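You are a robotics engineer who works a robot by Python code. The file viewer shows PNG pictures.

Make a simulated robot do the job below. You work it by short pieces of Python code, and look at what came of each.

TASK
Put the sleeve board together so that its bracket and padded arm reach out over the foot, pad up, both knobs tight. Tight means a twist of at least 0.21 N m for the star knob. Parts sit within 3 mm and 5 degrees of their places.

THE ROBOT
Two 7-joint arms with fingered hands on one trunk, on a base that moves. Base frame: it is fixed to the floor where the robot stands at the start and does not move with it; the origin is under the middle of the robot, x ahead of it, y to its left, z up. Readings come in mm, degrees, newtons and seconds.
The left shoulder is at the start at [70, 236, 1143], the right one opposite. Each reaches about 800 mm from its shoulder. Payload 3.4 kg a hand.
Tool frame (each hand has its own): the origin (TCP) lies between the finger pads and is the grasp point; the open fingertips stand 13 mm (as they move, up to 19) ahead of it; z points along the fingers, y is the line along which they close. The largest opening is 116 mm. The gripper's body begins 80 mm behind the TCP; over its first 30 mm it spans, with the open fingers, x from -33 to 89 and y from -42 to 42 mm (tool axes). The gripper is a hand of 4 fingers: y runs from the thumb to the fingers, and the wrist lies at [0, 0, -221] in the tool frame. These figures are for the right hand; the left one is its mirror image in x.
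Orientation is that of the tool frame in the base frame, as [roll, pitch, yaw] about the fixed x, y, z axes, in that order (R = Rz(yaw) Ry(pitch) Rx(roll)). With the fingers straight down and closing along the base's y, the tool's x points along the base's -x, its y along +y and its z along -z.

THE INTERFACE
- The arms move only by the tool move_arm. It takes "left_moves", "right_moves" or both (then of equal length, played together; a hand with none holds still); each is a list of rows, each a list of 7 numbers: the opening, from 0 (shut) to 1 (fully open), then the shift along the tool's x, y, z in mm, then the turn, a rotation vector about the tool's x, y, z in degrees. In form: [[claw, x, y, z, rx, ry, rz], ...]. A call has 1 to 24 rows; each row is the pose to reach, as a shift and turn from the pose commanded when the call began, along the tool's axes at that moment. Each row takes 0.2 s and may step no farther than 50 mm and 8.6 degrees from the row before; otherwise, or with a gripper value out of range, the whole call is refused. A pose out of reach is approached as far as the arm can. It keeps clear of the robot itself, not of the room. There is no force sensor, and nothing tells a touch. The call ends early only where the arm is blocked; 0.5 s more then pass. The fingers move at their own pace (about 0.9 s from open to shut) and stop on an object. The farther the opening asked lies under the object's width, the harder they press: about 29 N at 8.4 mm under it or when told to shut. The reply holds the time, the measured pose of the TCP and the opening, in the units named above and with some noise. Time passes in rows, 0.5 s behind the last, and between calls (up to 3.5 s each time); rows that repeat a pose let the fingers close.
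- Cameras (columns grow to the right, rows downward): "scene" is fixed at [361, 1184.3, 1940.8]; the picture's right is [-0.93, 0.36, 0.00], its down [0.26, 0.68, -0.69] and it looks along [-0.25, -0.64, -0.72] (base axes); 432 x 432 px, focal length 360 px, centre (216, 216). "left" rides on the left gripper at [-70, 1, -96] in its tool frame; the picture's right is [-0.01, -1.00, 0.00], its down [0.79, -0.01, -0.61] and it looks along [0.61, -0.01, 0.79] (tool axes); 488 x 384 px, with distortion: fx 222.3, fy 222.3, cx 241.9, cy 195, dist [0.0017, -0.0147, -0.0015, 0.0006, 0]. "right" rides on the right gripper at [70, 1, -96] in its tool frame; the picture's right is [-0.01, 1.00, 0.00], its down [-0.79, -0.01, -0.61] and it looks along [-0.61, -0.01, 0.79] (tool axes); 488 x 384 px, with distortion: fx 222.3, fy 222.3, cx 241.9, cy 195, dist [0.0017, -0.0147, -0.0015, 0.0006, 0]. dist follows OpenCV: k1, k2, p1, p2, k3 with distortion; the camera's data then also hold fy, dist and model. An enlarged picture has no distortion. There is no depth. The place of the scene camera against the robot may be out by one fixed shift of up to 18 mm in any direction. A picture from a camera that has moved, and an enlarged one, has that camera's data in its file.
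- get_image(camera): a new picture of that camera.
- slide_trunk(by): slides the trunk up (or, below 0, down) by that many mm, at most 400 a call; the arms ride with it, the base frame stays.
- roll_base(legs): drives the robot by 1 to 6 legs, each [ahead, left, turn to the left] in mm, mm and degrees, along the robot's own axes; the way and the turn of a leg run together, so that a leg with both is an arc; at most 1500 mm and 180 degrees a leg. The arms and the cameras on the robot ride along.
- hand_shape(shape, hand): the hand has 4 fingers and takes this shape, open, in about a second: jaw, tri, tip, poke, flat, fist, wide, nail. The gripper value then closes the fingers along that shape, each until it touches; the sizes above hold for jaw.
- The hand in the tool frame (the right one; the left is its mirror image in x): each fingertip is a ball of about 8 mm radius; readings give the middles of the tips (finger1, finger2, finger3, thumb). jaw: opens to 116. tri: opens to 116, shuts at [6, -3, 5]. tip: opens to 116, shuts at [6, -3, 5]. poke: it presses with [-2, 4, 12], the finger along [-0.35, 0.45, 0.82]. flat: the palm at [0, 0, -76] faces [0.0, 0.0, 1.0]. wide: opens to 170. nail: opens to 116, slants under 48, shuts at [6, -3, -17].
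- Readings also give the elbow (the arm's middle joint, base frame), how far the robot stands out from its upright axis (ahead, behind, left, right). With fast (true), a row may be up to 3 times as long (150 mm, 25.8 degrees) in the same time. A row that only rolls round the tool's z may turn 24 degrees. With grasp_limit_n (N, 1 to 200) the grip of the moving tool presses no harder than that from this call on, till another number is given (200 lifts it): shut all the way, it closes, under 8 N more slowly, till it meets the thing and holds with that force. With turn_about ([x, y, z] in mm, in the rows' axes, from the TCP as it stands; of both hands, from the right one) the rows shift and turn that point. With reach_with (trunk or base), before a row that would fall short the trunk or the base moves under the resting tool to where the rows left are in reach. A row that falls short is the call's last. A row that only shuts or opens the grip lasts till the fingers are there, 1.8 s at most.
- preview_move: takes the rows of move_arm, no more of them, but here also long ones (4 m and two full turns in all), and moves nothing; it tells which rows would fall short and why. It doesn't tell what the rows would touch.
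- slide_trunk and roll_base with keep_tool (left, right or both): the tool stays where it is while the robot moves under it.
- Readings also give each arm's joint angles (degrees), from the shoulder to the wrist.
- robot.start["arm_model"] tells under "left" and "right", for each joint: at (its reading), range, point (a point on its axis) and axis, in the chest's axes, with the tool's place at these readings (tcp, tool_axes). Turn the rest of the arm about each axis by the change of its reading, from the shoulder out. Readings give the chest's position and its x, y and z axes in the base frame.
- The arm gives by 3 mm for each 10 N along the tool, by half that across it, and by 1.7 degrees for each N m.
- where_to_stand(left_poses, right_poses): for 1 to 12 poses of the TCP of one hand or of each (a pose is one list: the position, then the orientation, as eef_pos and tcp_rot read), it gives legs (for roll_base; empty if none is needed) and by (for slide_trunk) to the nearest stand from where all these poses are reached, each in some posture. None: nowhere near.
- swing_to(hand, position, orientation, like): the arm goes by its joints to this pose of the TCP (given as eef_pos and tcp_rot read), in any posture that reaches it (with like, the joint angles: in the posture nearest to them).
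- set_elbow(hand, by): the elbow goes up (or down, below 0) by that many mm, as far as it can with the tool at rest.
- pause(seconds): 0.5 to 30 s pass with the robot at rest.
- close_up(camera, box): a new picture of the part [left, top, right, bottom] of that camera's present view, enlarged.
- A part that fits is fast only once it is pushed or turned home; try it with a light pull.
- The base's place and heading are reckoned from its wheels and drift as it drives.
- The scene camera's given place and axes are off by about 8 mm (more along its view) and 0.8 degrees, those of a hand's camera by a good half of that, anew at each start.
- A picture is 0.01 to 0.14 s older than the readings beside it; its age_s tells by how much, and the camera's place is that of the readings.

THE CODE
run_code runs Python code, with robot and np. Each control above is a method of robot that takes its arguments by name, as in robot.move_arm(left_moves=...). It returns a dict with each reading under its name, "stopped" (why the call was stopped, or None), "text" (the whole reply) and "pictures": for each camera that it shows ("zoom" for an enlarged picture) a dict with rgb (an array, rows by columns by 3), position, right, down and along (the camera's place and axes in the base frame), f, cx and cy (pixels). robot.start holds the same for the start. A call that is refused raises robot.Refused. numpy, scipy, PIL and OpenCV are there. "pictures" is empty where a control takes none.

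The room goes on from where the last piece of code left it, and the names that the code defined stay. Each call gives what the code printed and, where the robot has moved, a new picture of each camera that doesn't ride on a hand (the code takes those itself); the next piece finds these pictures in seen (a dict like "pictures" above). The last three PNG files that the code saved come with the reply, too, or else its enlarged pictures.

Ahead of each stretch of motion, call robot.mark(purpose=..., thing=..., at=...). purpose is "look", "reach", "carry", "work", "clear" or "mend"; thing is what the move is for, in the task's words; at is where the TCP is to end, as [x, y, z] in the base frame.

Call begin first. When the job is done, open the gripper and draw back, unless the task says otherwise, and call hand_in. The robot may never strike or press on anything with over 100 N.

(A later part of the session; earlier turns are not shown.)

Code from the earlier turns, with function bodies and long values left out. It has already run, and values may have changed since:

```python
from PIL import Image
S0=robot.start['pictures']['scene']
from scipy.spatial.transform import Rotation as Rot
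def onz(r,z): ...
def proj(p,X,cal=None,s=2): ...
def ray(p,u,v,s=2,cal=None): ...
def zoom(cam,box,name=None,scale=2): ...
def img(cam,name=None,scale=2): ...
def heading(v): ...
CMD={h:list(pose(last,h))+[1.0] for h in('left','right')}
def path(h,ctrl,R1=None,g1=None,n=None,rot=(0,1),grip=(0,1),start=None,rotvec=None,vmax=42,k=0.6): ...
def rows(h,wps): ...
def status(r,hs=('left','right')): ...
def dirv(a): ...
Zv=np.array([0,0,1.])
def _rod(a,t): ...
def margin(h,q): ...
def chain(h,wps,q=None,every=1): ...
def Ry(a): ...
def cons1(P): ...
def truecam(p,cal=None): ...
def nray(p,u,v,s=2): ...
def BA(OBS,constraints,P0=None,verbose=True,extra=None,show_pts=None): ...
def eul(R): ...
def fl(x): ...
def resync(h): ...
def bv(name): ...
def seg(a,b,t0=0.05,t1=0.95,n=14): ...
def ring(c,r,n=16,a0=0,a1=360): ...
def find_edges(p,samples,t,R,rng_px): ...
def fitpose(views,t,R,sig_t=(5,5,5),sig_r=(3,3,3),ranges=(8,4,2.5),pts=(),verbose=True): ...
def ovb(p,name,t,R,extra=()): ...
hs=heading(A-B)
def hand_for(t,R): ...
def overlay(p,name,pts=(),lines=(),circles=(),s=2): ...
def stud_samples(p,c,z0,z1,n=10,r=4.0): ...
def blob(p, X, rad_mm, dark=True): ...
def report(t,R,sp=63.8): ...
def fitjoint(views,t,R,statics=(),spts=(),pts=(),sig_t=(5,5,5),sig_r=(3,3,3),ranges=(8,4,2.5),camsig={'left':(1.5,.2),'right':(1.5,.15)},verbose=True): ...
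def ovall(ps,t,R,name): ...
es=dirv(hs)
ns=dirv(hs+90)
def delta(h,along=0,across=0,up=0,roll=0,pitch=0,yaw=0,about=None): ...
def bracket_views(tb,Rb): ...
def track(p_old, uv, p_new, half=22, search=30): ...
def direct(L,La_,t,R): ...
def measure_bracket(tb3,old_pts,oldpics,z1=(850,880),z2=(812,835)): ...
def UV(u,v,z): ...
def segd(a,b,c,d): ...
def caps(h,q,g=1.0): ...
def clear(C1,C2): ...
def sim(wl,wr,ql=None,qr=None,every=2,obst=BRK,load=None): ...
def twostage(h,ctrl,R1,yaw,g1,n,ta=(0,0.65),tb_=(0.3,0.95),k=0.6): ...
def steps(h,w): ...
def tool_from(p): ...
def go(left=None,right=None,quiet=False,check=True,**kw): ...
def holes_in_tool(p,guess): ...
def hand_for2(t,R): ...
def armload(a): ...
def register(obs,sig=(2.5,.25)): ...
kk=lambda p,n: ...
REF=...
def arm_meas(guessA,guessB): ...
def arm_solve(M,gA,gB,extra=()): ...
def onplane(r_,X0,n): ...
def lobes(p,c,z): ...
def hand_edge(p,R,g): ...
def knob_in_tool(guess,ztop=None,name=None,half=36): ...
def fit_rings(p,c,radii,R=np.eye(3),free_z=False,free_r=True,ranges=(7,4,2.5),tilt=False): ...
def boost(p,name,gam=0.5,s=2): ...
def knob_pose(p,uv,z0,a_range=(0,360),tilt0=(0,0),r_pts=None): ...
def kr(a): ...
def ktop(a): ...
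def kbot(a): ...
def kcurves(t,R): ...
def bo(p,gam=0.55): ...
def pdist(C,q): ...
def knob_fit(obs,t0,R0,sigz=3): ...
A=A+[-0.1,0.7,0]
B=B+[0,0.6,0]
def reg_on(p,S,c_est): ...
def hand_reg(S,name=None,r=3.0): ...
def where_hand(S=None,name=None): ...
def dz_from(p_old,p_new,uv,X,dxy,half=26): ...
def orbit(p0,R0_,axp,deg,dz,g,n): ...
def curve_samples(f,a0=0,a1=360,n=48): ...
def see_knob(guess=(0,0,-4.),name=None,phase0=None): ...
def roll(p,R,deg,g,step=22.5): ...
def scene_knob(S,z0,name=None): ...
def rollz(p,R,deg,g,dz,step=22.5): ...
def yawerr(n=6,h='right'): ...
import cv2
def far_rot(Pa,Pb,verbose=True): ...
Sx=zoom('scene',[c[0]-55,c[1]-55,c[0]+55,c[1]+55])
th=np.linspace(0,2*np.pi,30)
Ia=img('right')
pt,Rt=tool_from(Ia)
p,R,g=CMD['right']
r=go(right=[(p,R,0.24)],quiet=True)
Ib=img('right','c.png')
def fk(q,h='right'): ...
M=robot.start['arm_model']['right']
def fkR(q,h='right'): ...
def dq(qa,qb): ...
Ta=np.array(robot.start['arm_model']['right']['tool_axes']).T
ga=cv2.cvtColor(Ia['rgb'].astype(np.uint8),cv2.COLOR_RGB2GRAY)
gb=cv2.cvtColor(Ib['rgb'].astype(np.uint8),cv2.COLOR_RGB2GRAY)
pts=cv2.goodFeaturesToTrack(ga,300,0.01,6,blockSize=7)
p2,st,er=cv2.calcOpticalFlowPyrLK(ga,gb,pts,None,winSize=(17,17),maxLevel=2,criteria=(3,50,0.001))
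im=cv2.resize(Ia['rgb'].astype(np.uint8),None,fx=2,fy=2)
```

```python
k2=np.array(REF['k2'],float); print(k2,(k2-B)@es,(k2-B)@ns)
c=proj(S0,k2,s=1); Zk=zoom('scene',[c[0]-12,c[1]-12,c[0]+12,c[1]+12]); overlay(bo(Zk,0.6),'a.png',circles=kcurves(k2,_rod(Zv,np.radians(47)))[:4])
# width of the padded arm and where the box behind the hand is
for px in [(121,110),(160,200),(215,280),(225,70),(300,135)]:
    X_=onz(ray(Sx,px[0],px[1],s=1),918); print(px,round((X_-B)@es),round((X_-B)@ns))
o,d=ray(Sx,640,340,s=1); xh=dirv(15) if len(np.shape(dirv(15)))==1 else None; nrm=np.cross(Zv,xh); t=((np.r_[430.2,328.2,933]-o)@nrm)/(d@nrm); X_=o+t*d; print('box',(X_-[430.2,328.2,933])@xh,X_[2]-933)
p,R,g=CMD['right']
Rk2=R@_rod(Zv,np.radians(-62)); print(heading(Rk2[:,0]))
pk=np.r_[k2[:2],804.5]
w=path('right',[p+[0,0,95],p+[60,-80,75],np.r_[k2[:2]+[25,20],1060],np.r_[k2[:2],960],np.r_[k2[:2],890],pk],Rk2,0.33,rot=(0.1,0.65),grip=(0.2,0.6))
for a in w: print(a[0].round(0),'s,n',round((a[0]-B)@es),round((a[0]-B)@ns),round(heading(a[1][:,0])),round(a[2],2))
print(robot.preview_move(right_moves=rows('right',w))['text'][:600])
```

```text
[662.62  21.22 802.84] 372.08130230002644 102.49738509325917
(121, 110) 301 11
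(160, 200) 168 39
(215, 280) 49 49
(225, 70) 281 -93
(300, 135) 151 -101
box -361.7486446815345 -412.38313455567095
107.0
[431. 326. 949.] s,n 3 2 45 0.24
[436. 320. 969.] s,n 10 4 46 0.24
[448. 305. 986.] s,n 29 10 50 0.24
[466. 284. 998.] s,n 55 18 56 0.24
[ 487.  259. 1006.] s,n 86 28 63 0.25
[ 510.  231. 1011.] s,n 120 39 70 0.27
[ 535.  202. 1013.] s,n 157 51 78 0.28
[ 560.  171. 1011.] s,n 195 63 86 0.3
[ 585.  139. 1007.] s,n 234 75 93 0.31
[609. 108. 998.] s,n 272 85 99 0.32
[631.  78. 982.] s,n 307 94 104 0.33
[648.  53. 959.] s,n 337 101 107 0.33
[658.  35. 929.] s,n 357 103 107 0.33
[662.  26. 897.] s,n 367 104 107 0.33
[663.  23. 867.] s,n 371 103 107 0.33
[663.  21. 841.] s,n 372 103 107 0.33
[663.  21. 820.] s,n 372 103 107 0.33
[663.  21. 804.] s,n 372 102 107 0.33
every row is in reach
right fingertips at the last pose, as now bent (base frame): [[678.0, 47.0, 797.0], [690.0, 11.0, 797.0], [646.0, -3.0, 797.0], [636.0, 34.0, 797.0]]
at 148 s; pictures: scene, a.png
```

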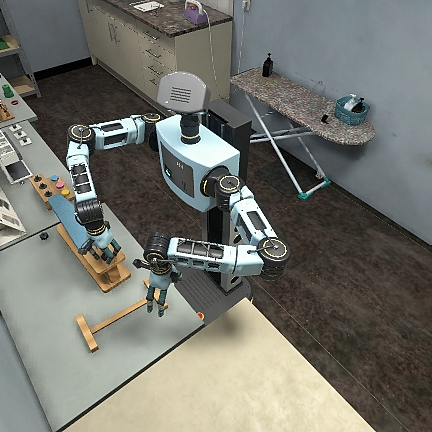

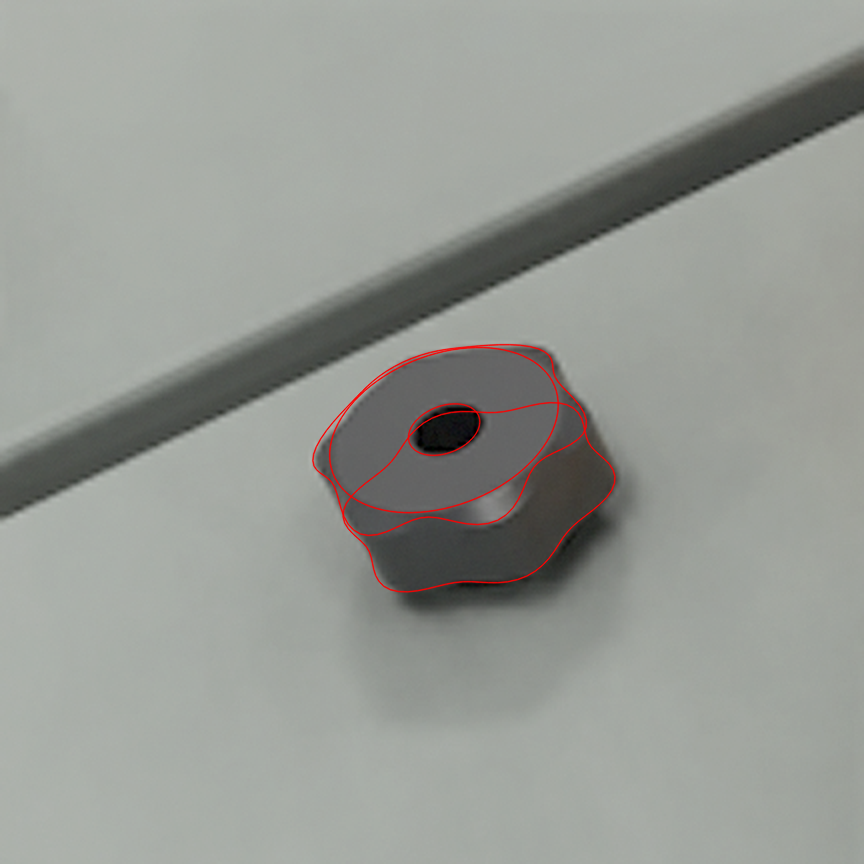

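```python
E_=[]
for px in [(121,110),(160,200),(215,280),(225,70),(300,135)]:
    X_=onz(ray(Sx,px[0],px[1],s=2),910); E_.append(((X_-B)@es,(X_-B)@ns)); print(px,np.round(E_[-1]))
assert max(e[1] for e in E_ if e[0]>320)<42
p,R,g=CMD['right']
w=path('right',[p+[0,0,90],p+[70,-70,50],np.r_[k2[:2]+ns[:2]*25-es[:2]*30,1010],np.r_[k2[:2]+ns[:2]*25,950],np.r_[k2[:2]+ns[:2]*3,870],pk],Rk2,0.32,rot=(0.1,0.62),grip=(0.2,0.6))
for a in w: print(a[0].round(0),'s,n',round((a[0]-B)@es),round((a[0]-B)@ns),round(heading(a[1][:,0])),round(a[2],2))
robot.mark(purpose='reach',thing='second star knob',at=[float(x) for x in pk])
r=go(right=w,quiet=True); status(r,('right',))
kt,ph,c=see_knob((0,0,2.),'a.png'); img('right','c.png')
z1=scene_knob(B,935.5,'b.png')
```

```text
(121, 110) [425.  18.]
(160, 200) [350.  33.]
(215, 280) [281.  38.]
(225, 70) [417. -36.]
(300, 135) [345. -41.]
[432. 326. 948.] s,n 3 2 45 0.24
[437. 320. 966.] s,n 11 5 46 0.24
[451. 306. 980.] s,n 29 12 50 0.24
[470. 285. 987.] s,n 55 22 57 0.24
[491. 262. 991.] s,n 85 33 64 0.25
[514. 236. 992.] s,n 117 45 72 0.26
[538. 209. 990.] s,n 151 57 80 0.28
[562. 180. 987.] s,n 187 69 88 0.29
[587. 151. 981.] s,n 223 81 96 0.3
[610. 122. 973.] s,n 259 91 102 0.31
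[632.  94. 961.] s,n 293 101 106 0.32
[650.  68. 943.] s,n 324 108 107 0.32
[662.  46. 919.] s,n 349 112 107 0.32
[667.  33. 891.] s,n 363 111 107 0.32
[667.  26. 863.] s,n 370 108 107 0.32
[665.  23. 839.] s,n 372 106 107 0.32
[664.  22. 819.] s,n 372 103 107 0.32
[663.  21. 804.] s,n 372 102 107 0.32
t 152.4 stopped None chest [9.5, 161.1, 1146.8]
right [661.7  23.9 800.5] [-180.0, -0.2, 106.9] err [-0.92  2.68 -4.  ] [ 0.19  0.06 -0.1 ] open 36.1 
   q [84.5, 39.8, -105.9, 57.7, 97.2, -71.3, 17.9] elbow [406.7, -122.5, 1118.2] 
   tips [[18.8, 26.1, 5.4], [-19.1, 26.3, 4.7], [-18.7, -25.8, 4.3], [18.7, -27.1, 5.4]]
 knob top in tool [-0.97  1.07 -0.36] lobe phase (ccw from x) 1.0 fit 0.15 top z 802.0
 scene: knob top z 935.30 dx 1.2
at 152 s; pictures: scene, a.png, c.png, b.png
```

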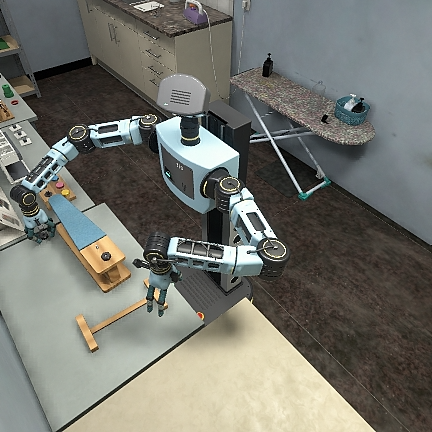

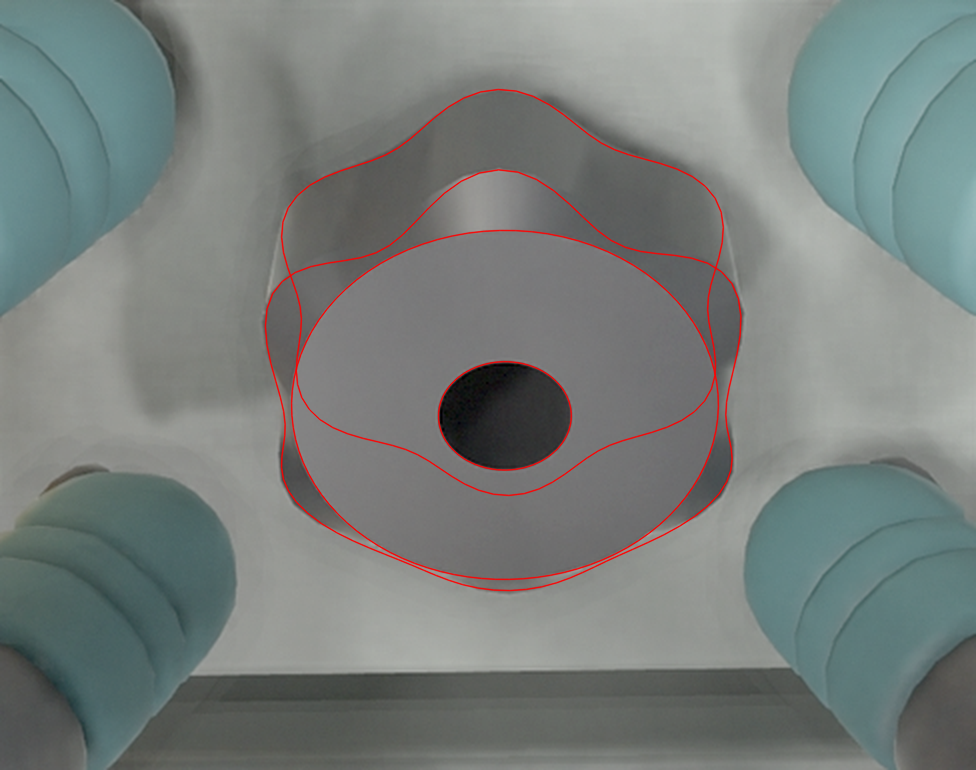

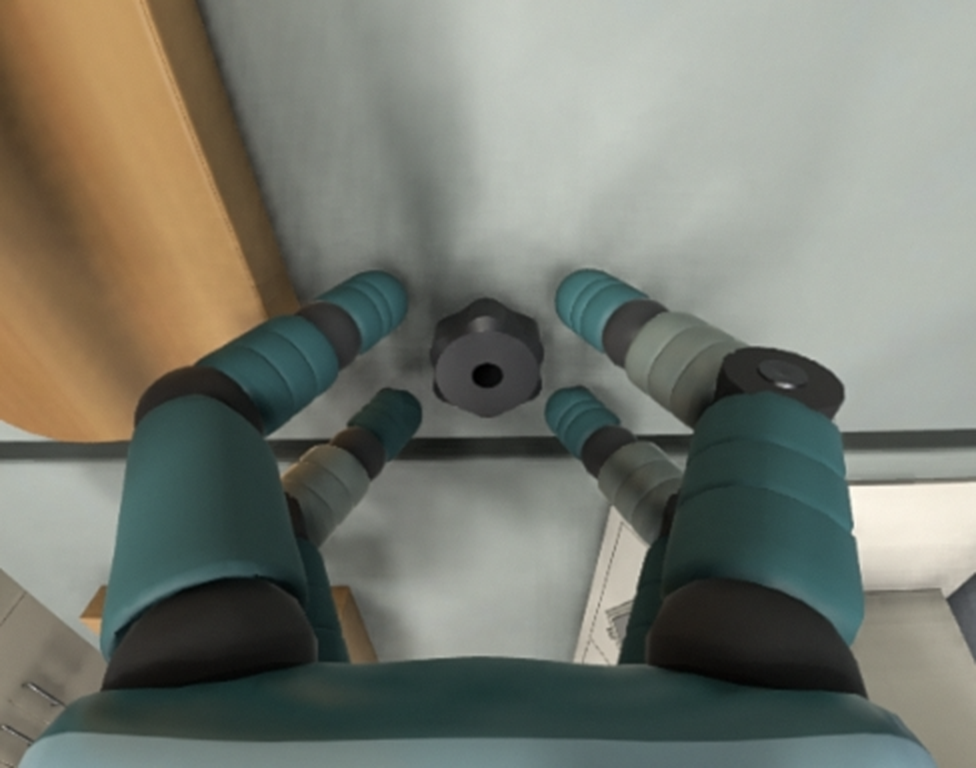

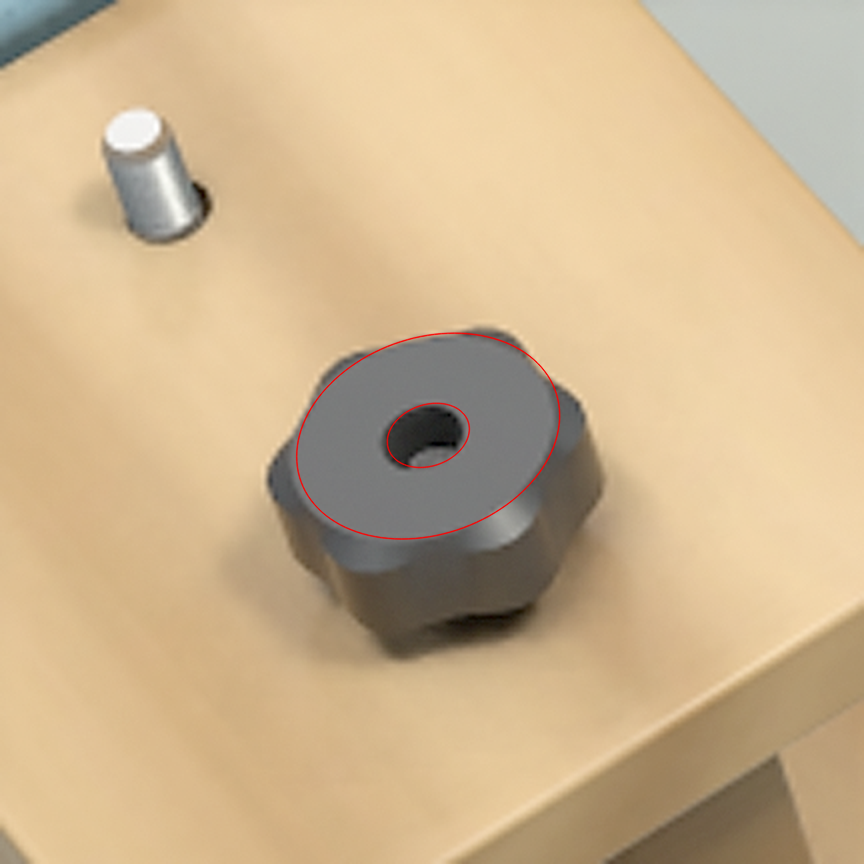

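```python
p,R,g=CMD['right']
p1=p+R@np.array([-1.0,1.0,1.4])
robot.mark(purpose='reach',thing='second star knob',at=[float(x) for x in p1])
r=go(right=[(p1,R,0.22),(p1,R,0.05)],quiet=True,grasp_limit_n=7); status(r,('right',))
kt,ph,c=see_knob((0,0,-1.5),'a.png'); _=img('right','c.png')
# stud A and knob 1 again, from the scene camera
c_=proj(S0,A,s=1); ZA=zoom('scene',[c_[0]-8,c_[1]-8,c_[0]+8,c_[1]+8]); 
cA=fit_rings(ZA,A+[0.8,0,0],[3.0],ranges=(16,8,4)); print(cA[0]-A,cA[1:]); overlay(ZA,'b.png',circles=[A+3*np.c_[np.cos(th),np.sin(th),0*th],cA[0]+3*np.c_[np.cos(th),np.sin(th),0*th]])
```

```text
t 153.7 stopped None chest [9.5, 161.1, 1146.8]
right [663.1  22.7 801.1] [-180.0, -0.3, 106.9] err [-0.77  2.14 -2.  ] [ 0.29  0.09 -0.1 ] open 9.1 
   q [84.3, 39.4, -105.7, 56.8, 97.4, -71.3, 17.4] elbow [405.3, -121.3, 1117.4] 
   tips [[19.0, 12.5, 4.1], [-18.4, 11.5, 5.7], [-19.0, -12.7, 3.3], [19.2, -11.3, 4.4]]
 knob top in tool [ 0.56 -0.28 -1.71] lobe phase (ccw from x) -2.0 fit 0.19 top z 802.5
[ 1.6  -0.18 -0.  ] (array([2.92]), array([-0., -0.]), 0.08848422786554395)
at 154 s; pictures: scene, a.png, c.png, b.png
```

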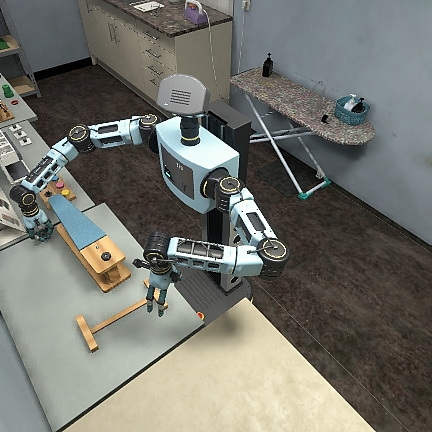

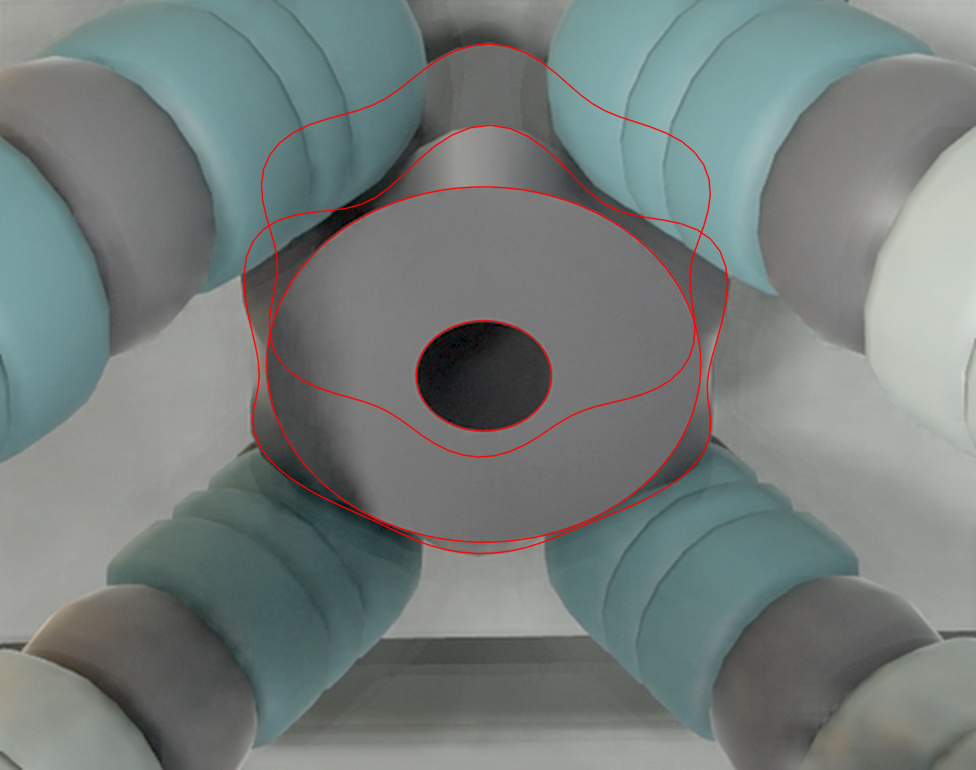

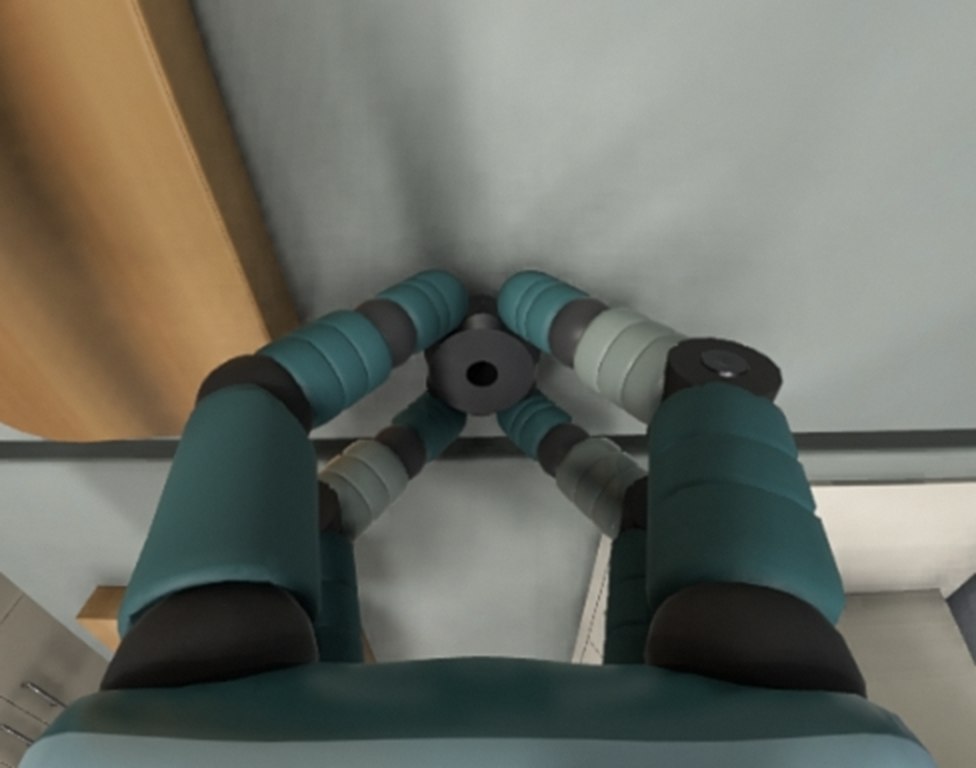

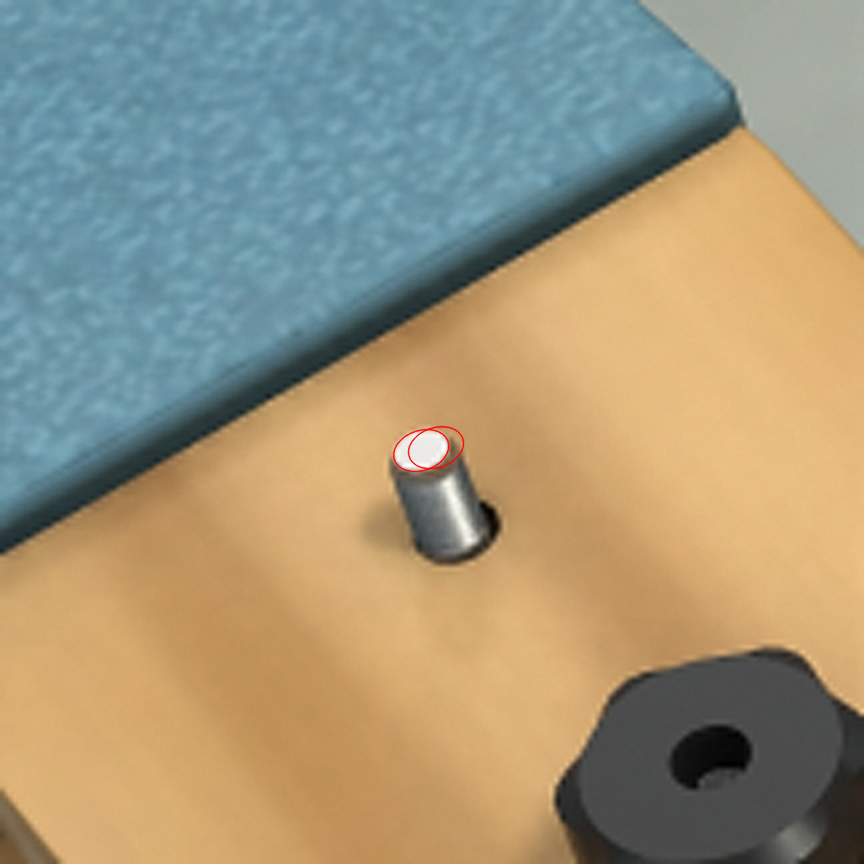

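```python
A_old,B_old=A.copy(),B.copy(); A=cA[0].copy()
c_=proj(S0,np.r_[B[:2],935.3],s=1); ZB=zoom('scene',[c_[0]-8,c_[1]-8,c_[0]+8,c_[1]+8])
cB=fit_rings(bo(ZB,0.6),np.r_[B[:2],935.3]+[1.4,0,0],[4.35],ranges=(10,5,3)); print(cB[0]-B,cB[1:]); B=np.r_[cB[0][:2],B[2]]
print('stud line',heading(A-B),np.linalg.norm((A-B)[:2]),'hs',hs)
def rect(p,z,s0,s1,n0,n1,k=3):
    S_,N_=np.meshgrid(np.arange(s0,s1,1/k),np.arange(n1,n0,-1/k)); X_=B[None,None]*[1,1,0]+S_[...,None]*es+N_[...,None]*ns+[0,0,z]
    uv=proj(p,X_.reshape(-1,3),s=1).reshape(*S_.shape,2)-0.5
    return cv2.remap(p['rgb'].astype(np.uint8),uv[...,0].astype(np.float32),uv[...,1].astype(np.float32),cv2.INTER_CUBIC)
c=proj(S0,B+es*170+[0,0,-50],s=1); Sz=zoom('scene',[c[0]-54,c[1]-54,c[0]+54,c[1]+54],'c.png')
ims=[]
for z in (916.5,922.5,802):
    im=rect(Sz,z,-70,450,-85,85,k=2.5).copy(); cv2.line(im,(0,int(85*2.5)),(im.shape[1],int(85*2.5)),(255,0,0),1); ims.append(im)
Image.fromarray(np.vstack(ims)).save('a.png')
```

```text
[1.86 0.11 5.73] (array([4.25]), array([-0.,  0.]), 0.18688797564222537)
stud line -68.4655324623478 63.89576750038015 hs -68.10299580821302
at 154 s; pictures: c.png, a.png
```

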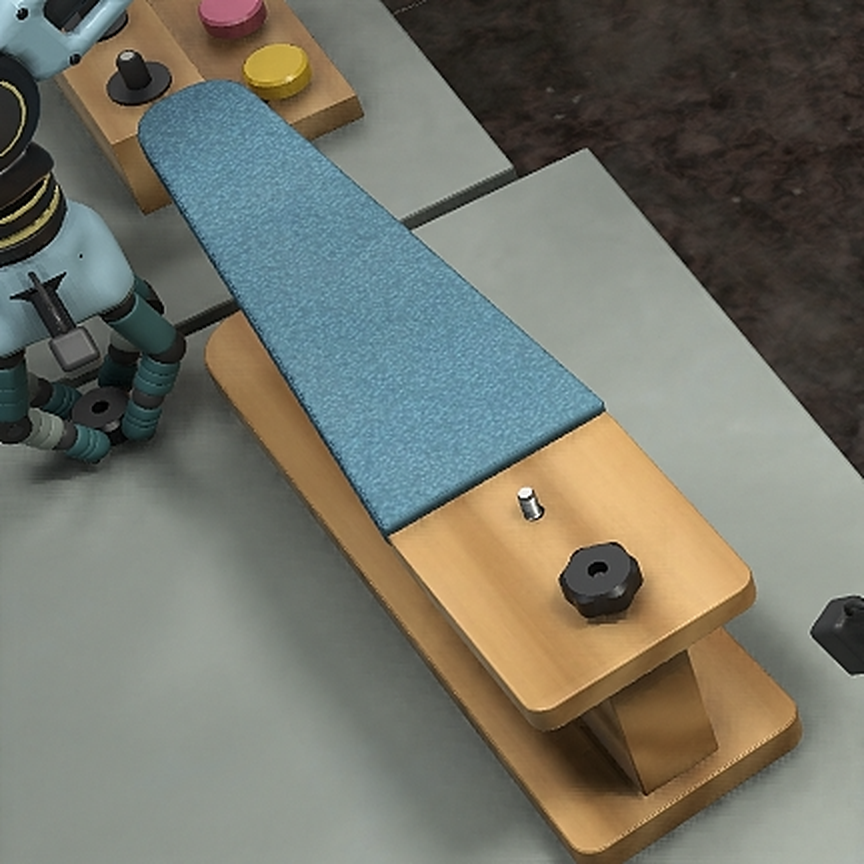

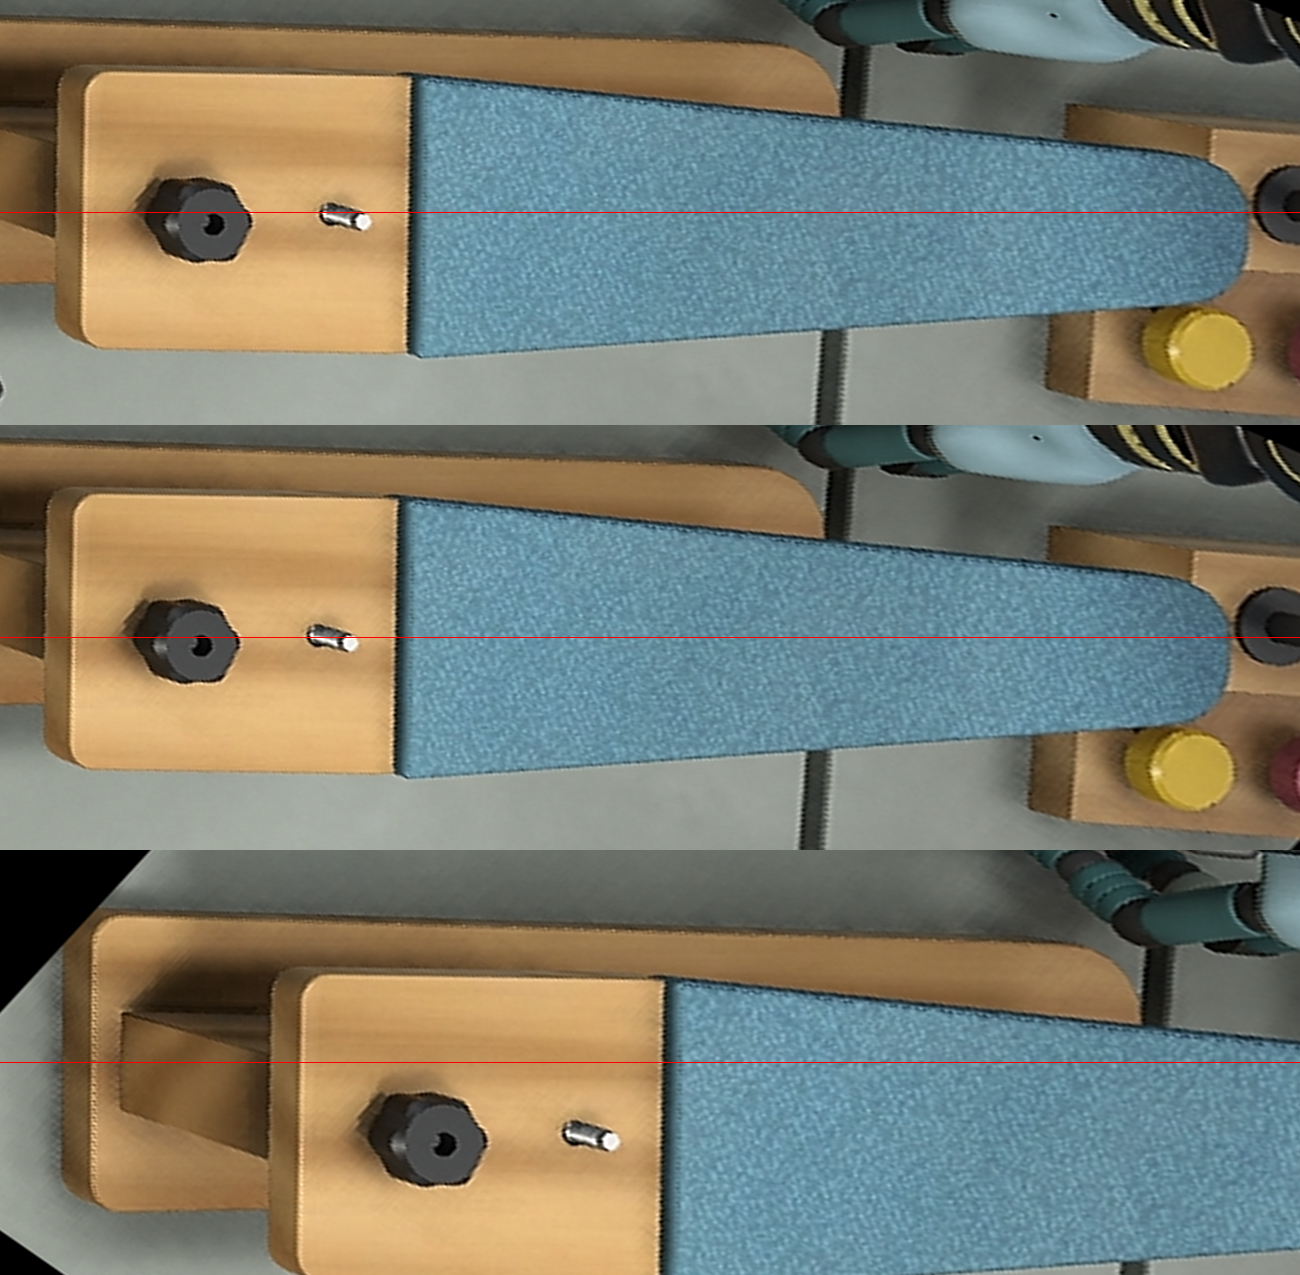

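```python
p,R,g=CMD['right']
pA=np.r_[A[:2]-(R@np.array([0.56,-0.28,0]))[:2]*-1,968.]
w=path('right',[p+[0,0,70],p+ns*25+[0,0,170],p+ns*15-es*40+[0,0,240],pA+es*130+ns*40+[0,0,30],pA+[0,0,45],pA],R,g,n=24)
rate=np.array([0,3,6.5]+[8.3]*19+[7,4]); ang=np.cumsum(rate); print(ang[-1])
w=[(a[0],R@_rod(Zv,np.radians(-t)),g) for a,t in zip(w,ang)]
for a in w: print(a[0].round(0),'s,n',round((a[0]-B)@es),round((a[0]-B)@ns),round(heading(a[1][:,0])))
print(robot.preview_move(right_moves=rows('right',w))['text'][:300])
```

```text
178.20000000000002
[664.  21. 813.] s,n 373 102 107
[665.  21. 825.] s,n 372 102 110
[665.  22. 839.] s,n 372 103 116
[666.  23. 856.] s,n 371 105 125
[667.  25. 875.] s,n 369 107 133
[667.  29. 896.] s,n 366 108 141
[666.  35. 917.] s,n 360 109 150
[661.  43. 938.] s,n 351 108 158
[653.  55. 958.] s,n 337 105 166
[641.  70. 975.] s,n 319 99 175
[626.  86. 987.] s,n 298 91 -177
[610. 104. 995.] s,n 275 83 -169
[ 592.  123. 1001.] s,n 251 73 -161
[ 574.  141. 1004.] s,n 227 63 -152
[ 557.  159. 1005.] s,n 204 54 -144
[ 540.  177. 1005.] s,n 181 45 -136
[ 523.  193. 1003.] s,n 160 36 -127
[ 508.  209. 1001.] s,n 139 27 -119
[494. 224. 999.] s,n 120 20 -111
[481. 238. 995.] s,n 103 13 -102
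[470. 250. 991.] s,n 87 8 -94
[461. 260. 985.] s,n 75 3 -86
[455. 267. 977.] s,n 66 0 -79
[454. 269. 968.] s,n 63 -1 -75
every row is in reach
right fingertips at the last pose, as now bent (base frame): [[447.0, 248.0, 963.0], [437.0, 285.0, 962.0], [461.0, 292.0, 963.0], [469.0, 255.0, 963.0]]
at 154 s; pictures: scene
```

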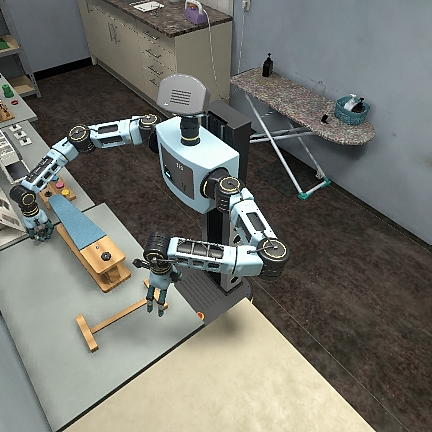

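```python
robot.mark(purpose='carry',thing='second star knob',at=[float(x) for x in pA])
r=go(right=w,quiet=True); status(r,('right',))
kt,ph,c=see_knob((0.5,-0.3,-1.7),'a.png'); Rf=img('right','c.png')
c_=proj(S0,A+[0,0,15],s=1); ZA=zoom('scene',[c_[0]-14,c_[1]-14,c_[0]+14,c_[1]+14],'b.png')
```

```text
t 159.1 stopped None chest [9.1, 162.1, 1150.8]
right [452.6 270.7 967.2] [179.8, 0.1, -74.9] err [-1.04  1.33 -0.8 ] [ 0.04  0.22 -0.1 ] open 10.1 
   q [98.4, 21.7, -92.9, 93.2, 98.0, -89.6, -106.3] elbow [418.4, -33.6, 1184.0] 
   tips [[18.7, 11.3, 4.3], [-19.5, 11.6, 4.0], [-19.2, -12.6, 4.2], [19.2, -11.3, 4.4]]
 knob top in tool [ 0.72 -0.36 -2.3 ] lobe phase (ccw from x) -3.0 fit 0.23 top z 969.7
at 159 s; pictures: scene, a.png, c.png, b.png
```

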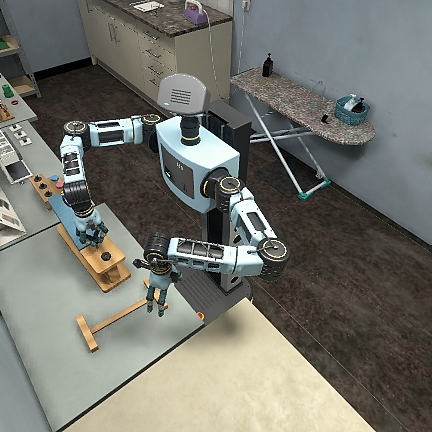

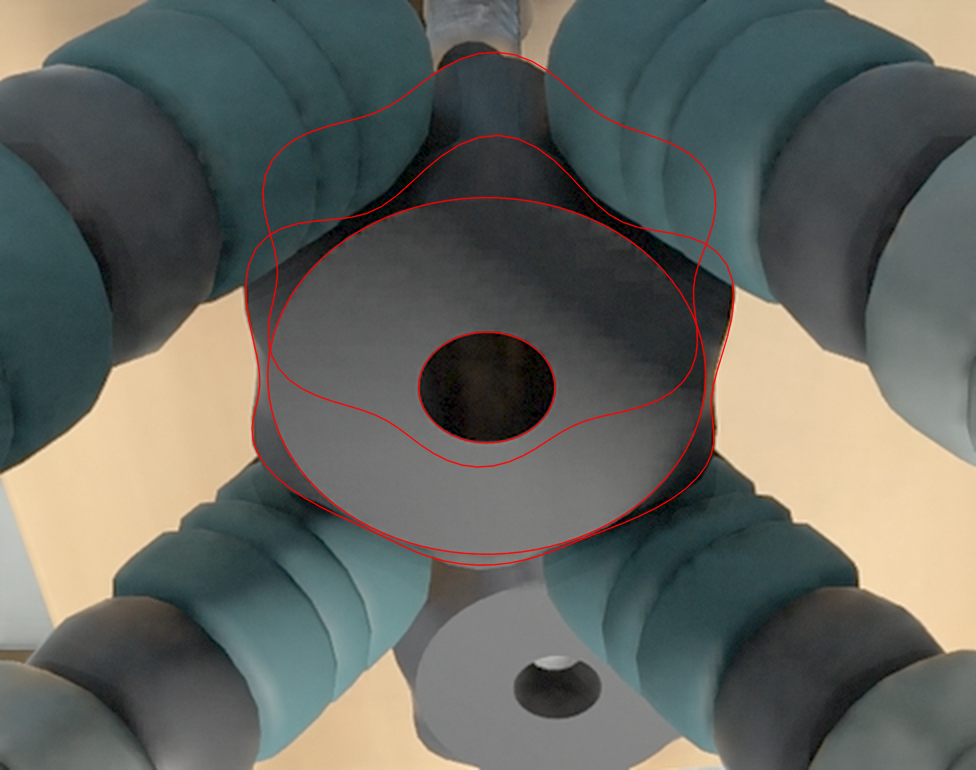

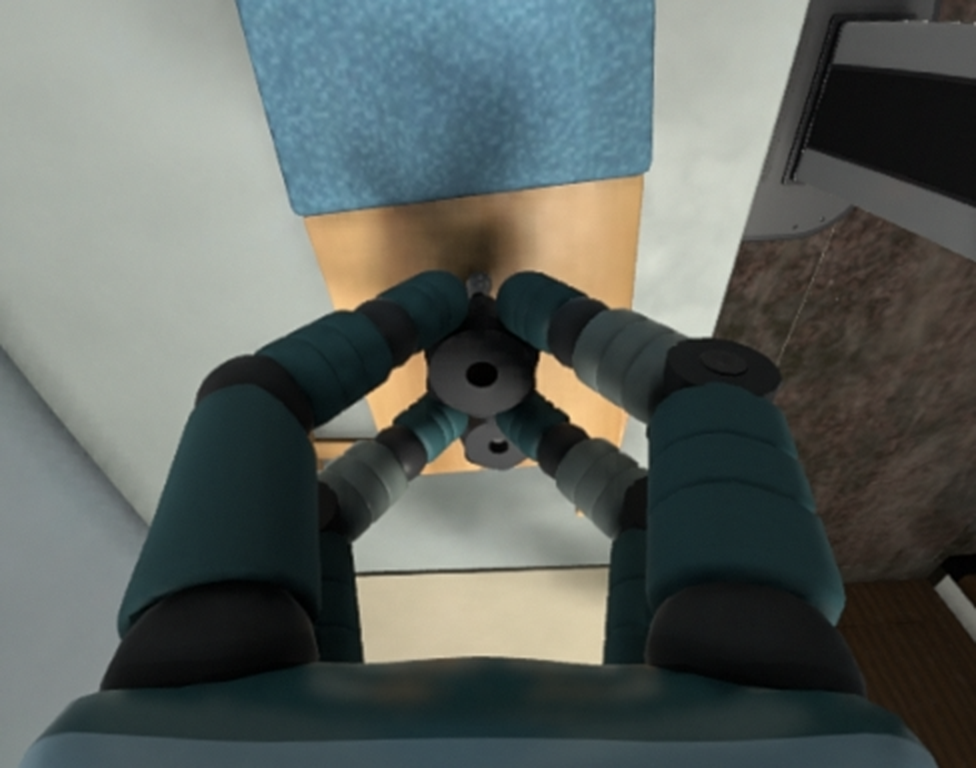

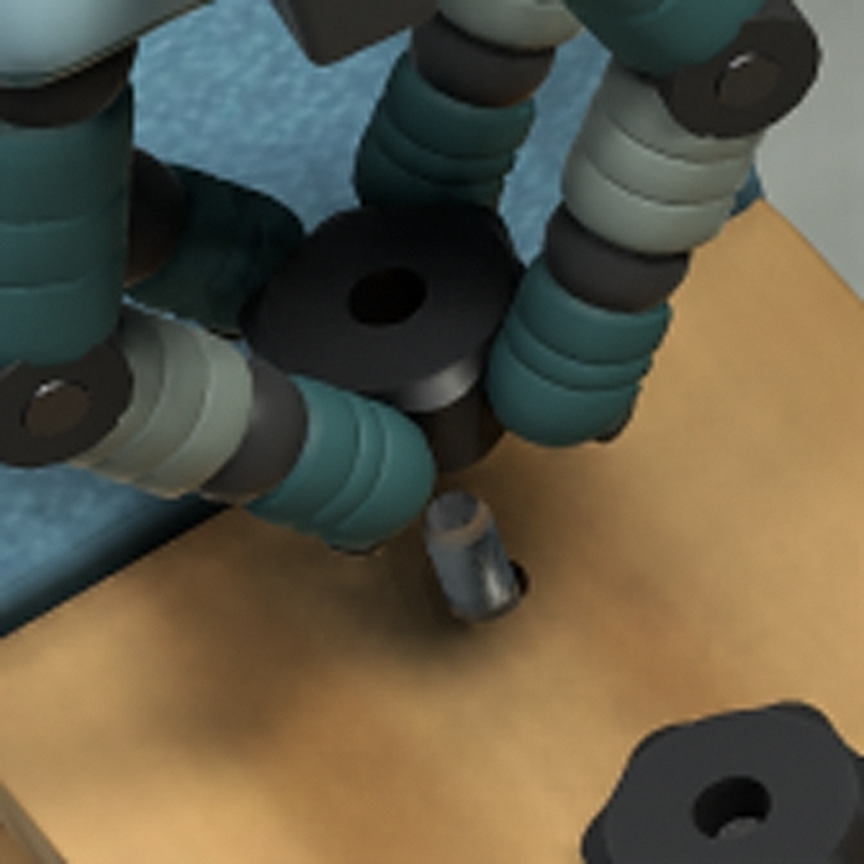

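```python
K1top=np.r_[B[:2],935.3]
def knob_over_stud(guess=(0.7,-0.36,-2.3),name=True):
    pz,pt,Rt=knob_in_tool(np.array(guess,float),half=46); q=bo(pz,0.55); q.pop('_f',None)
    c2,_,tl,e=fit_rings(q,pt+Rt@np.array(guess),[4.35,13.95],free_z=True,free_r=False,ranges=(6,3,2))
    c2t,_,tl,e_=fit_rings(q,c2,[4.35,13.95],free_z=True,free_r=False,ranges=(3,2),tilt=True)
    print('hand: knob2',c2,'in tool',Rt.T@(c2-pt),round(e,2),'| tilted',c2t,tl,round(e_,2))
    Rf=img('right'); u=proj(Rf,K1top,s=1); z1=zoom('right',[u[0]-25,u[1]-20,u[0]+25,u[1]+20]); q1=bo(z1,0.6); q1.pop('_f',None)
    g1=onz(ray(q1,*blob(q1,K1top,4.35,dark=True)),935.3)
    c1,r1,_,e1=fit_rings(q1,g1,[4.35],free_r=False,ranges=(12,6,3)); print('hand: knob1 off',c1-K1top,round(e1,2))
    u=proj(S0,c2,s=1); zs=zoom('scene',[u[0]-9,u[1]-9,u[0]+9,u[1]+9]); qs=bo(zs,0.5); qs.pop('_f',None)
    gs=onz(ray(qs,*blob(qs,c2,4.35,dark=True)),c2[2])
    cs,_,_,es_=fit_rings(qs,gs,[4.35],free_r=False,ranges=(10,5,3)); print('scene: knob2 at that height',cs,round(es_,2))
    # translation t of the hand frame
    o,Rc_=truecam(Rf); d1=(c1-o)/np.linalg.norm(c1-o); os_,_=truecam(qs); ds=(cs-os_)/np.linalg.norm(cs-os_)
    P1=np.eye(3)-np.outer(d1,d1); Ps=np.eye(3)-np.outer(ds,ds)
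    t=np.linalg.lstsq(np.vstack([P1,Ps,np.eye(3)*0.1]),np.r_[P1@(K1top-c1),Ps@(cs-c2),0,0,0],rcond=None)[0]
    print('t',t,'resid',P1@(K1top-c1-t),Ps@(cs-c2-t)); X=c2+t; print('knob2 top - A',X-A,'along/across',(X-A)@es,(X-A)@ns)
    if name:
        C=np.c_[np.cos(th),np.sin(th),0*th]
        overlay(q1,'a.png',circles=[c1+4.35*C,c1+13.95*C]); overlay(qs,'b.png',circles=[cs+4.35*C,cs+13.95*C,A+3*C])
        u=proj(Rf,A,s=1); z2=zoom('right',[u[0]-25,u[1]-20,u[0]+25,u[1]+20]); overlay(bo(z2,0.6),'c.png',circles=[A-t+3*C,A-t+4*C-[0,0,1],A-t+4*C-[0,0,13]])
    return X,t,tl
X2,t2,tl=knob_over_stud()
```

```text
hand: knob2 [452.57 271.1  969.75] in tool [ 0.76 -0.36 -2.34] 0.17 | tilted [452.54 271.19 969.62] [0.23 0.09] 0.17
hand: knob1 off [-0.1   0.22 -0.  ] 0.11
scene: knob2 at that height [452.46 270.77 969.75] 0.51
t [-0.   -0.26  0.04] resid [ 0.11  0.02 -0.01] [-0.11 -0.02  0.01]
knob2 top - A [-1.5   1.92 40.27] along/across -2.346051474015701 -0.6782936735325141
at 159 s; pictures: a.png, b.png, c.png
```

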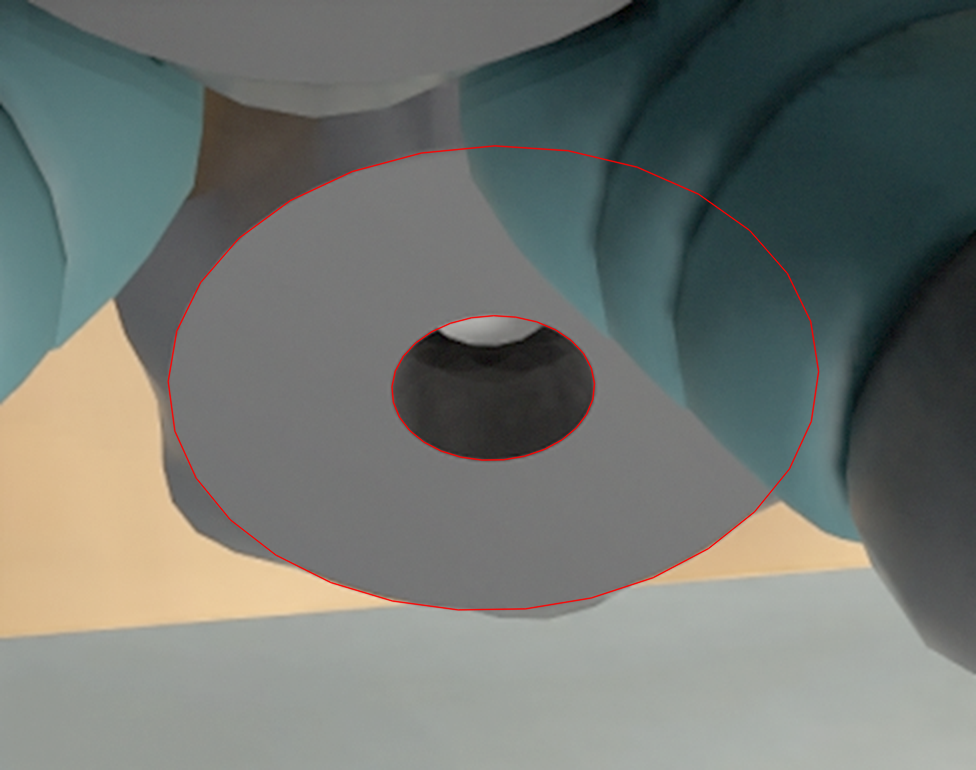

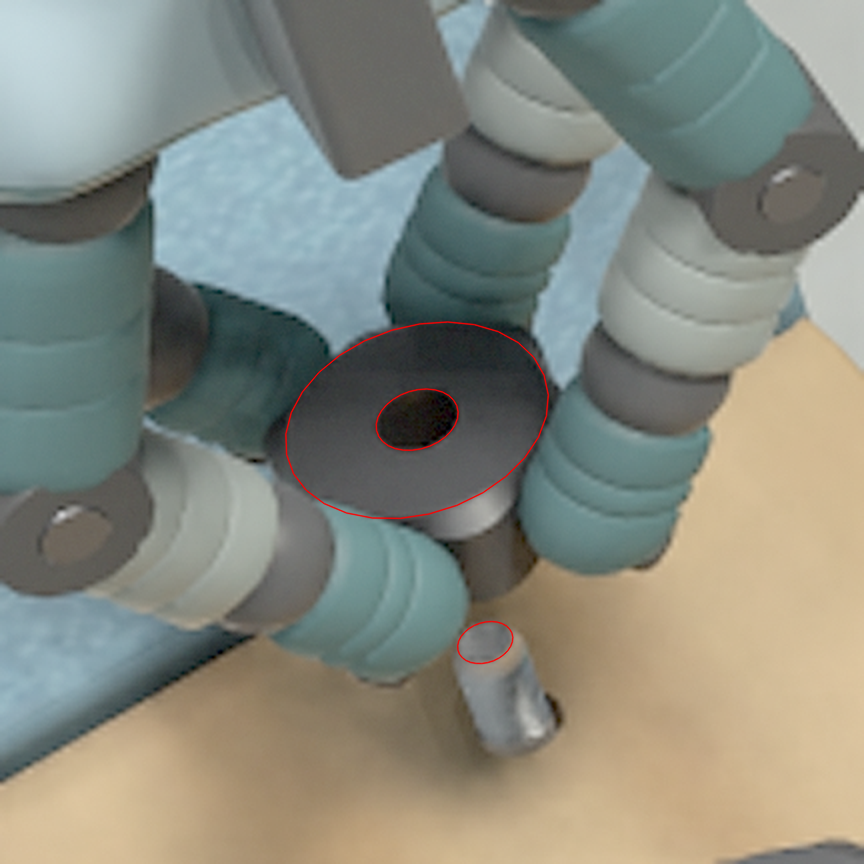

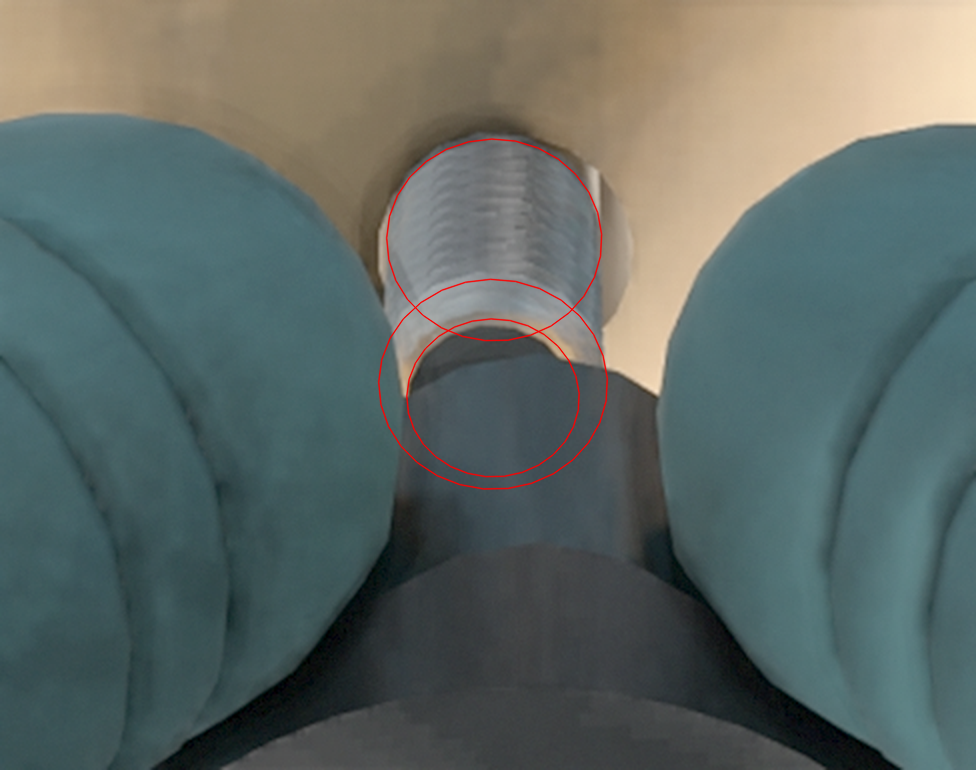

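```python
p,R,g=CMD['right']
p1=p+np.array([1.1,-1.4,-17.5])
robot.mark(purpose='carry',thing='second star knob',at=[float(x) for x in p1])
r=go(right=[(p+[1.1,-1.4,-8],R,g),(p+[1.1,-1.4,-14.5],R,g),(p1,R,g)],quiet=True); status(r,('right',))
X2,t2,tl=knob_over_stud()
```

```text
t 161.3 stopped None chest [9.1, 162.1, 1150.8]
right [454.  269.9 950.3] [179.8, 0.1, -74.8] err [-0.74  1.93 -0.2 ] [0.04 0.22 0.  ] open 10.0 
   q [96.8, 22.0, -93.9, 93.5, 96.3, -88.1, -106.5] elbow [415.1, -35.6, 1177.9] 
   tips [[18.7, 11.3, 4.3], [-19.5, 11.6, 4.0], [-19.7, -13.5, 3.2], [19.2, -11.3, 4.4]]
hand: knob2 [454.44 268.79 951.93] in tool [ 0.75 -0.36 -2.28] 0.19 | tilted [454.41 268.9  951.77] [0.2  0.21] 0.15
hand: knob1 off [ 0.83 -1.24 -0.  ] 0.3
scene: knob2 at that height [454.16 268.48 951.93] 0.5
t [-0.44  0.37  0.78] resid [-0.1  -0.02  0.02] [ 0.09  0.02 -0.01]
knob2 top - A [-0.08  0.25 23.19] along/across -0.257706319524301 0.021374733939053335
at 161 s; pictures: scene, a.png, b.png, c.png
```

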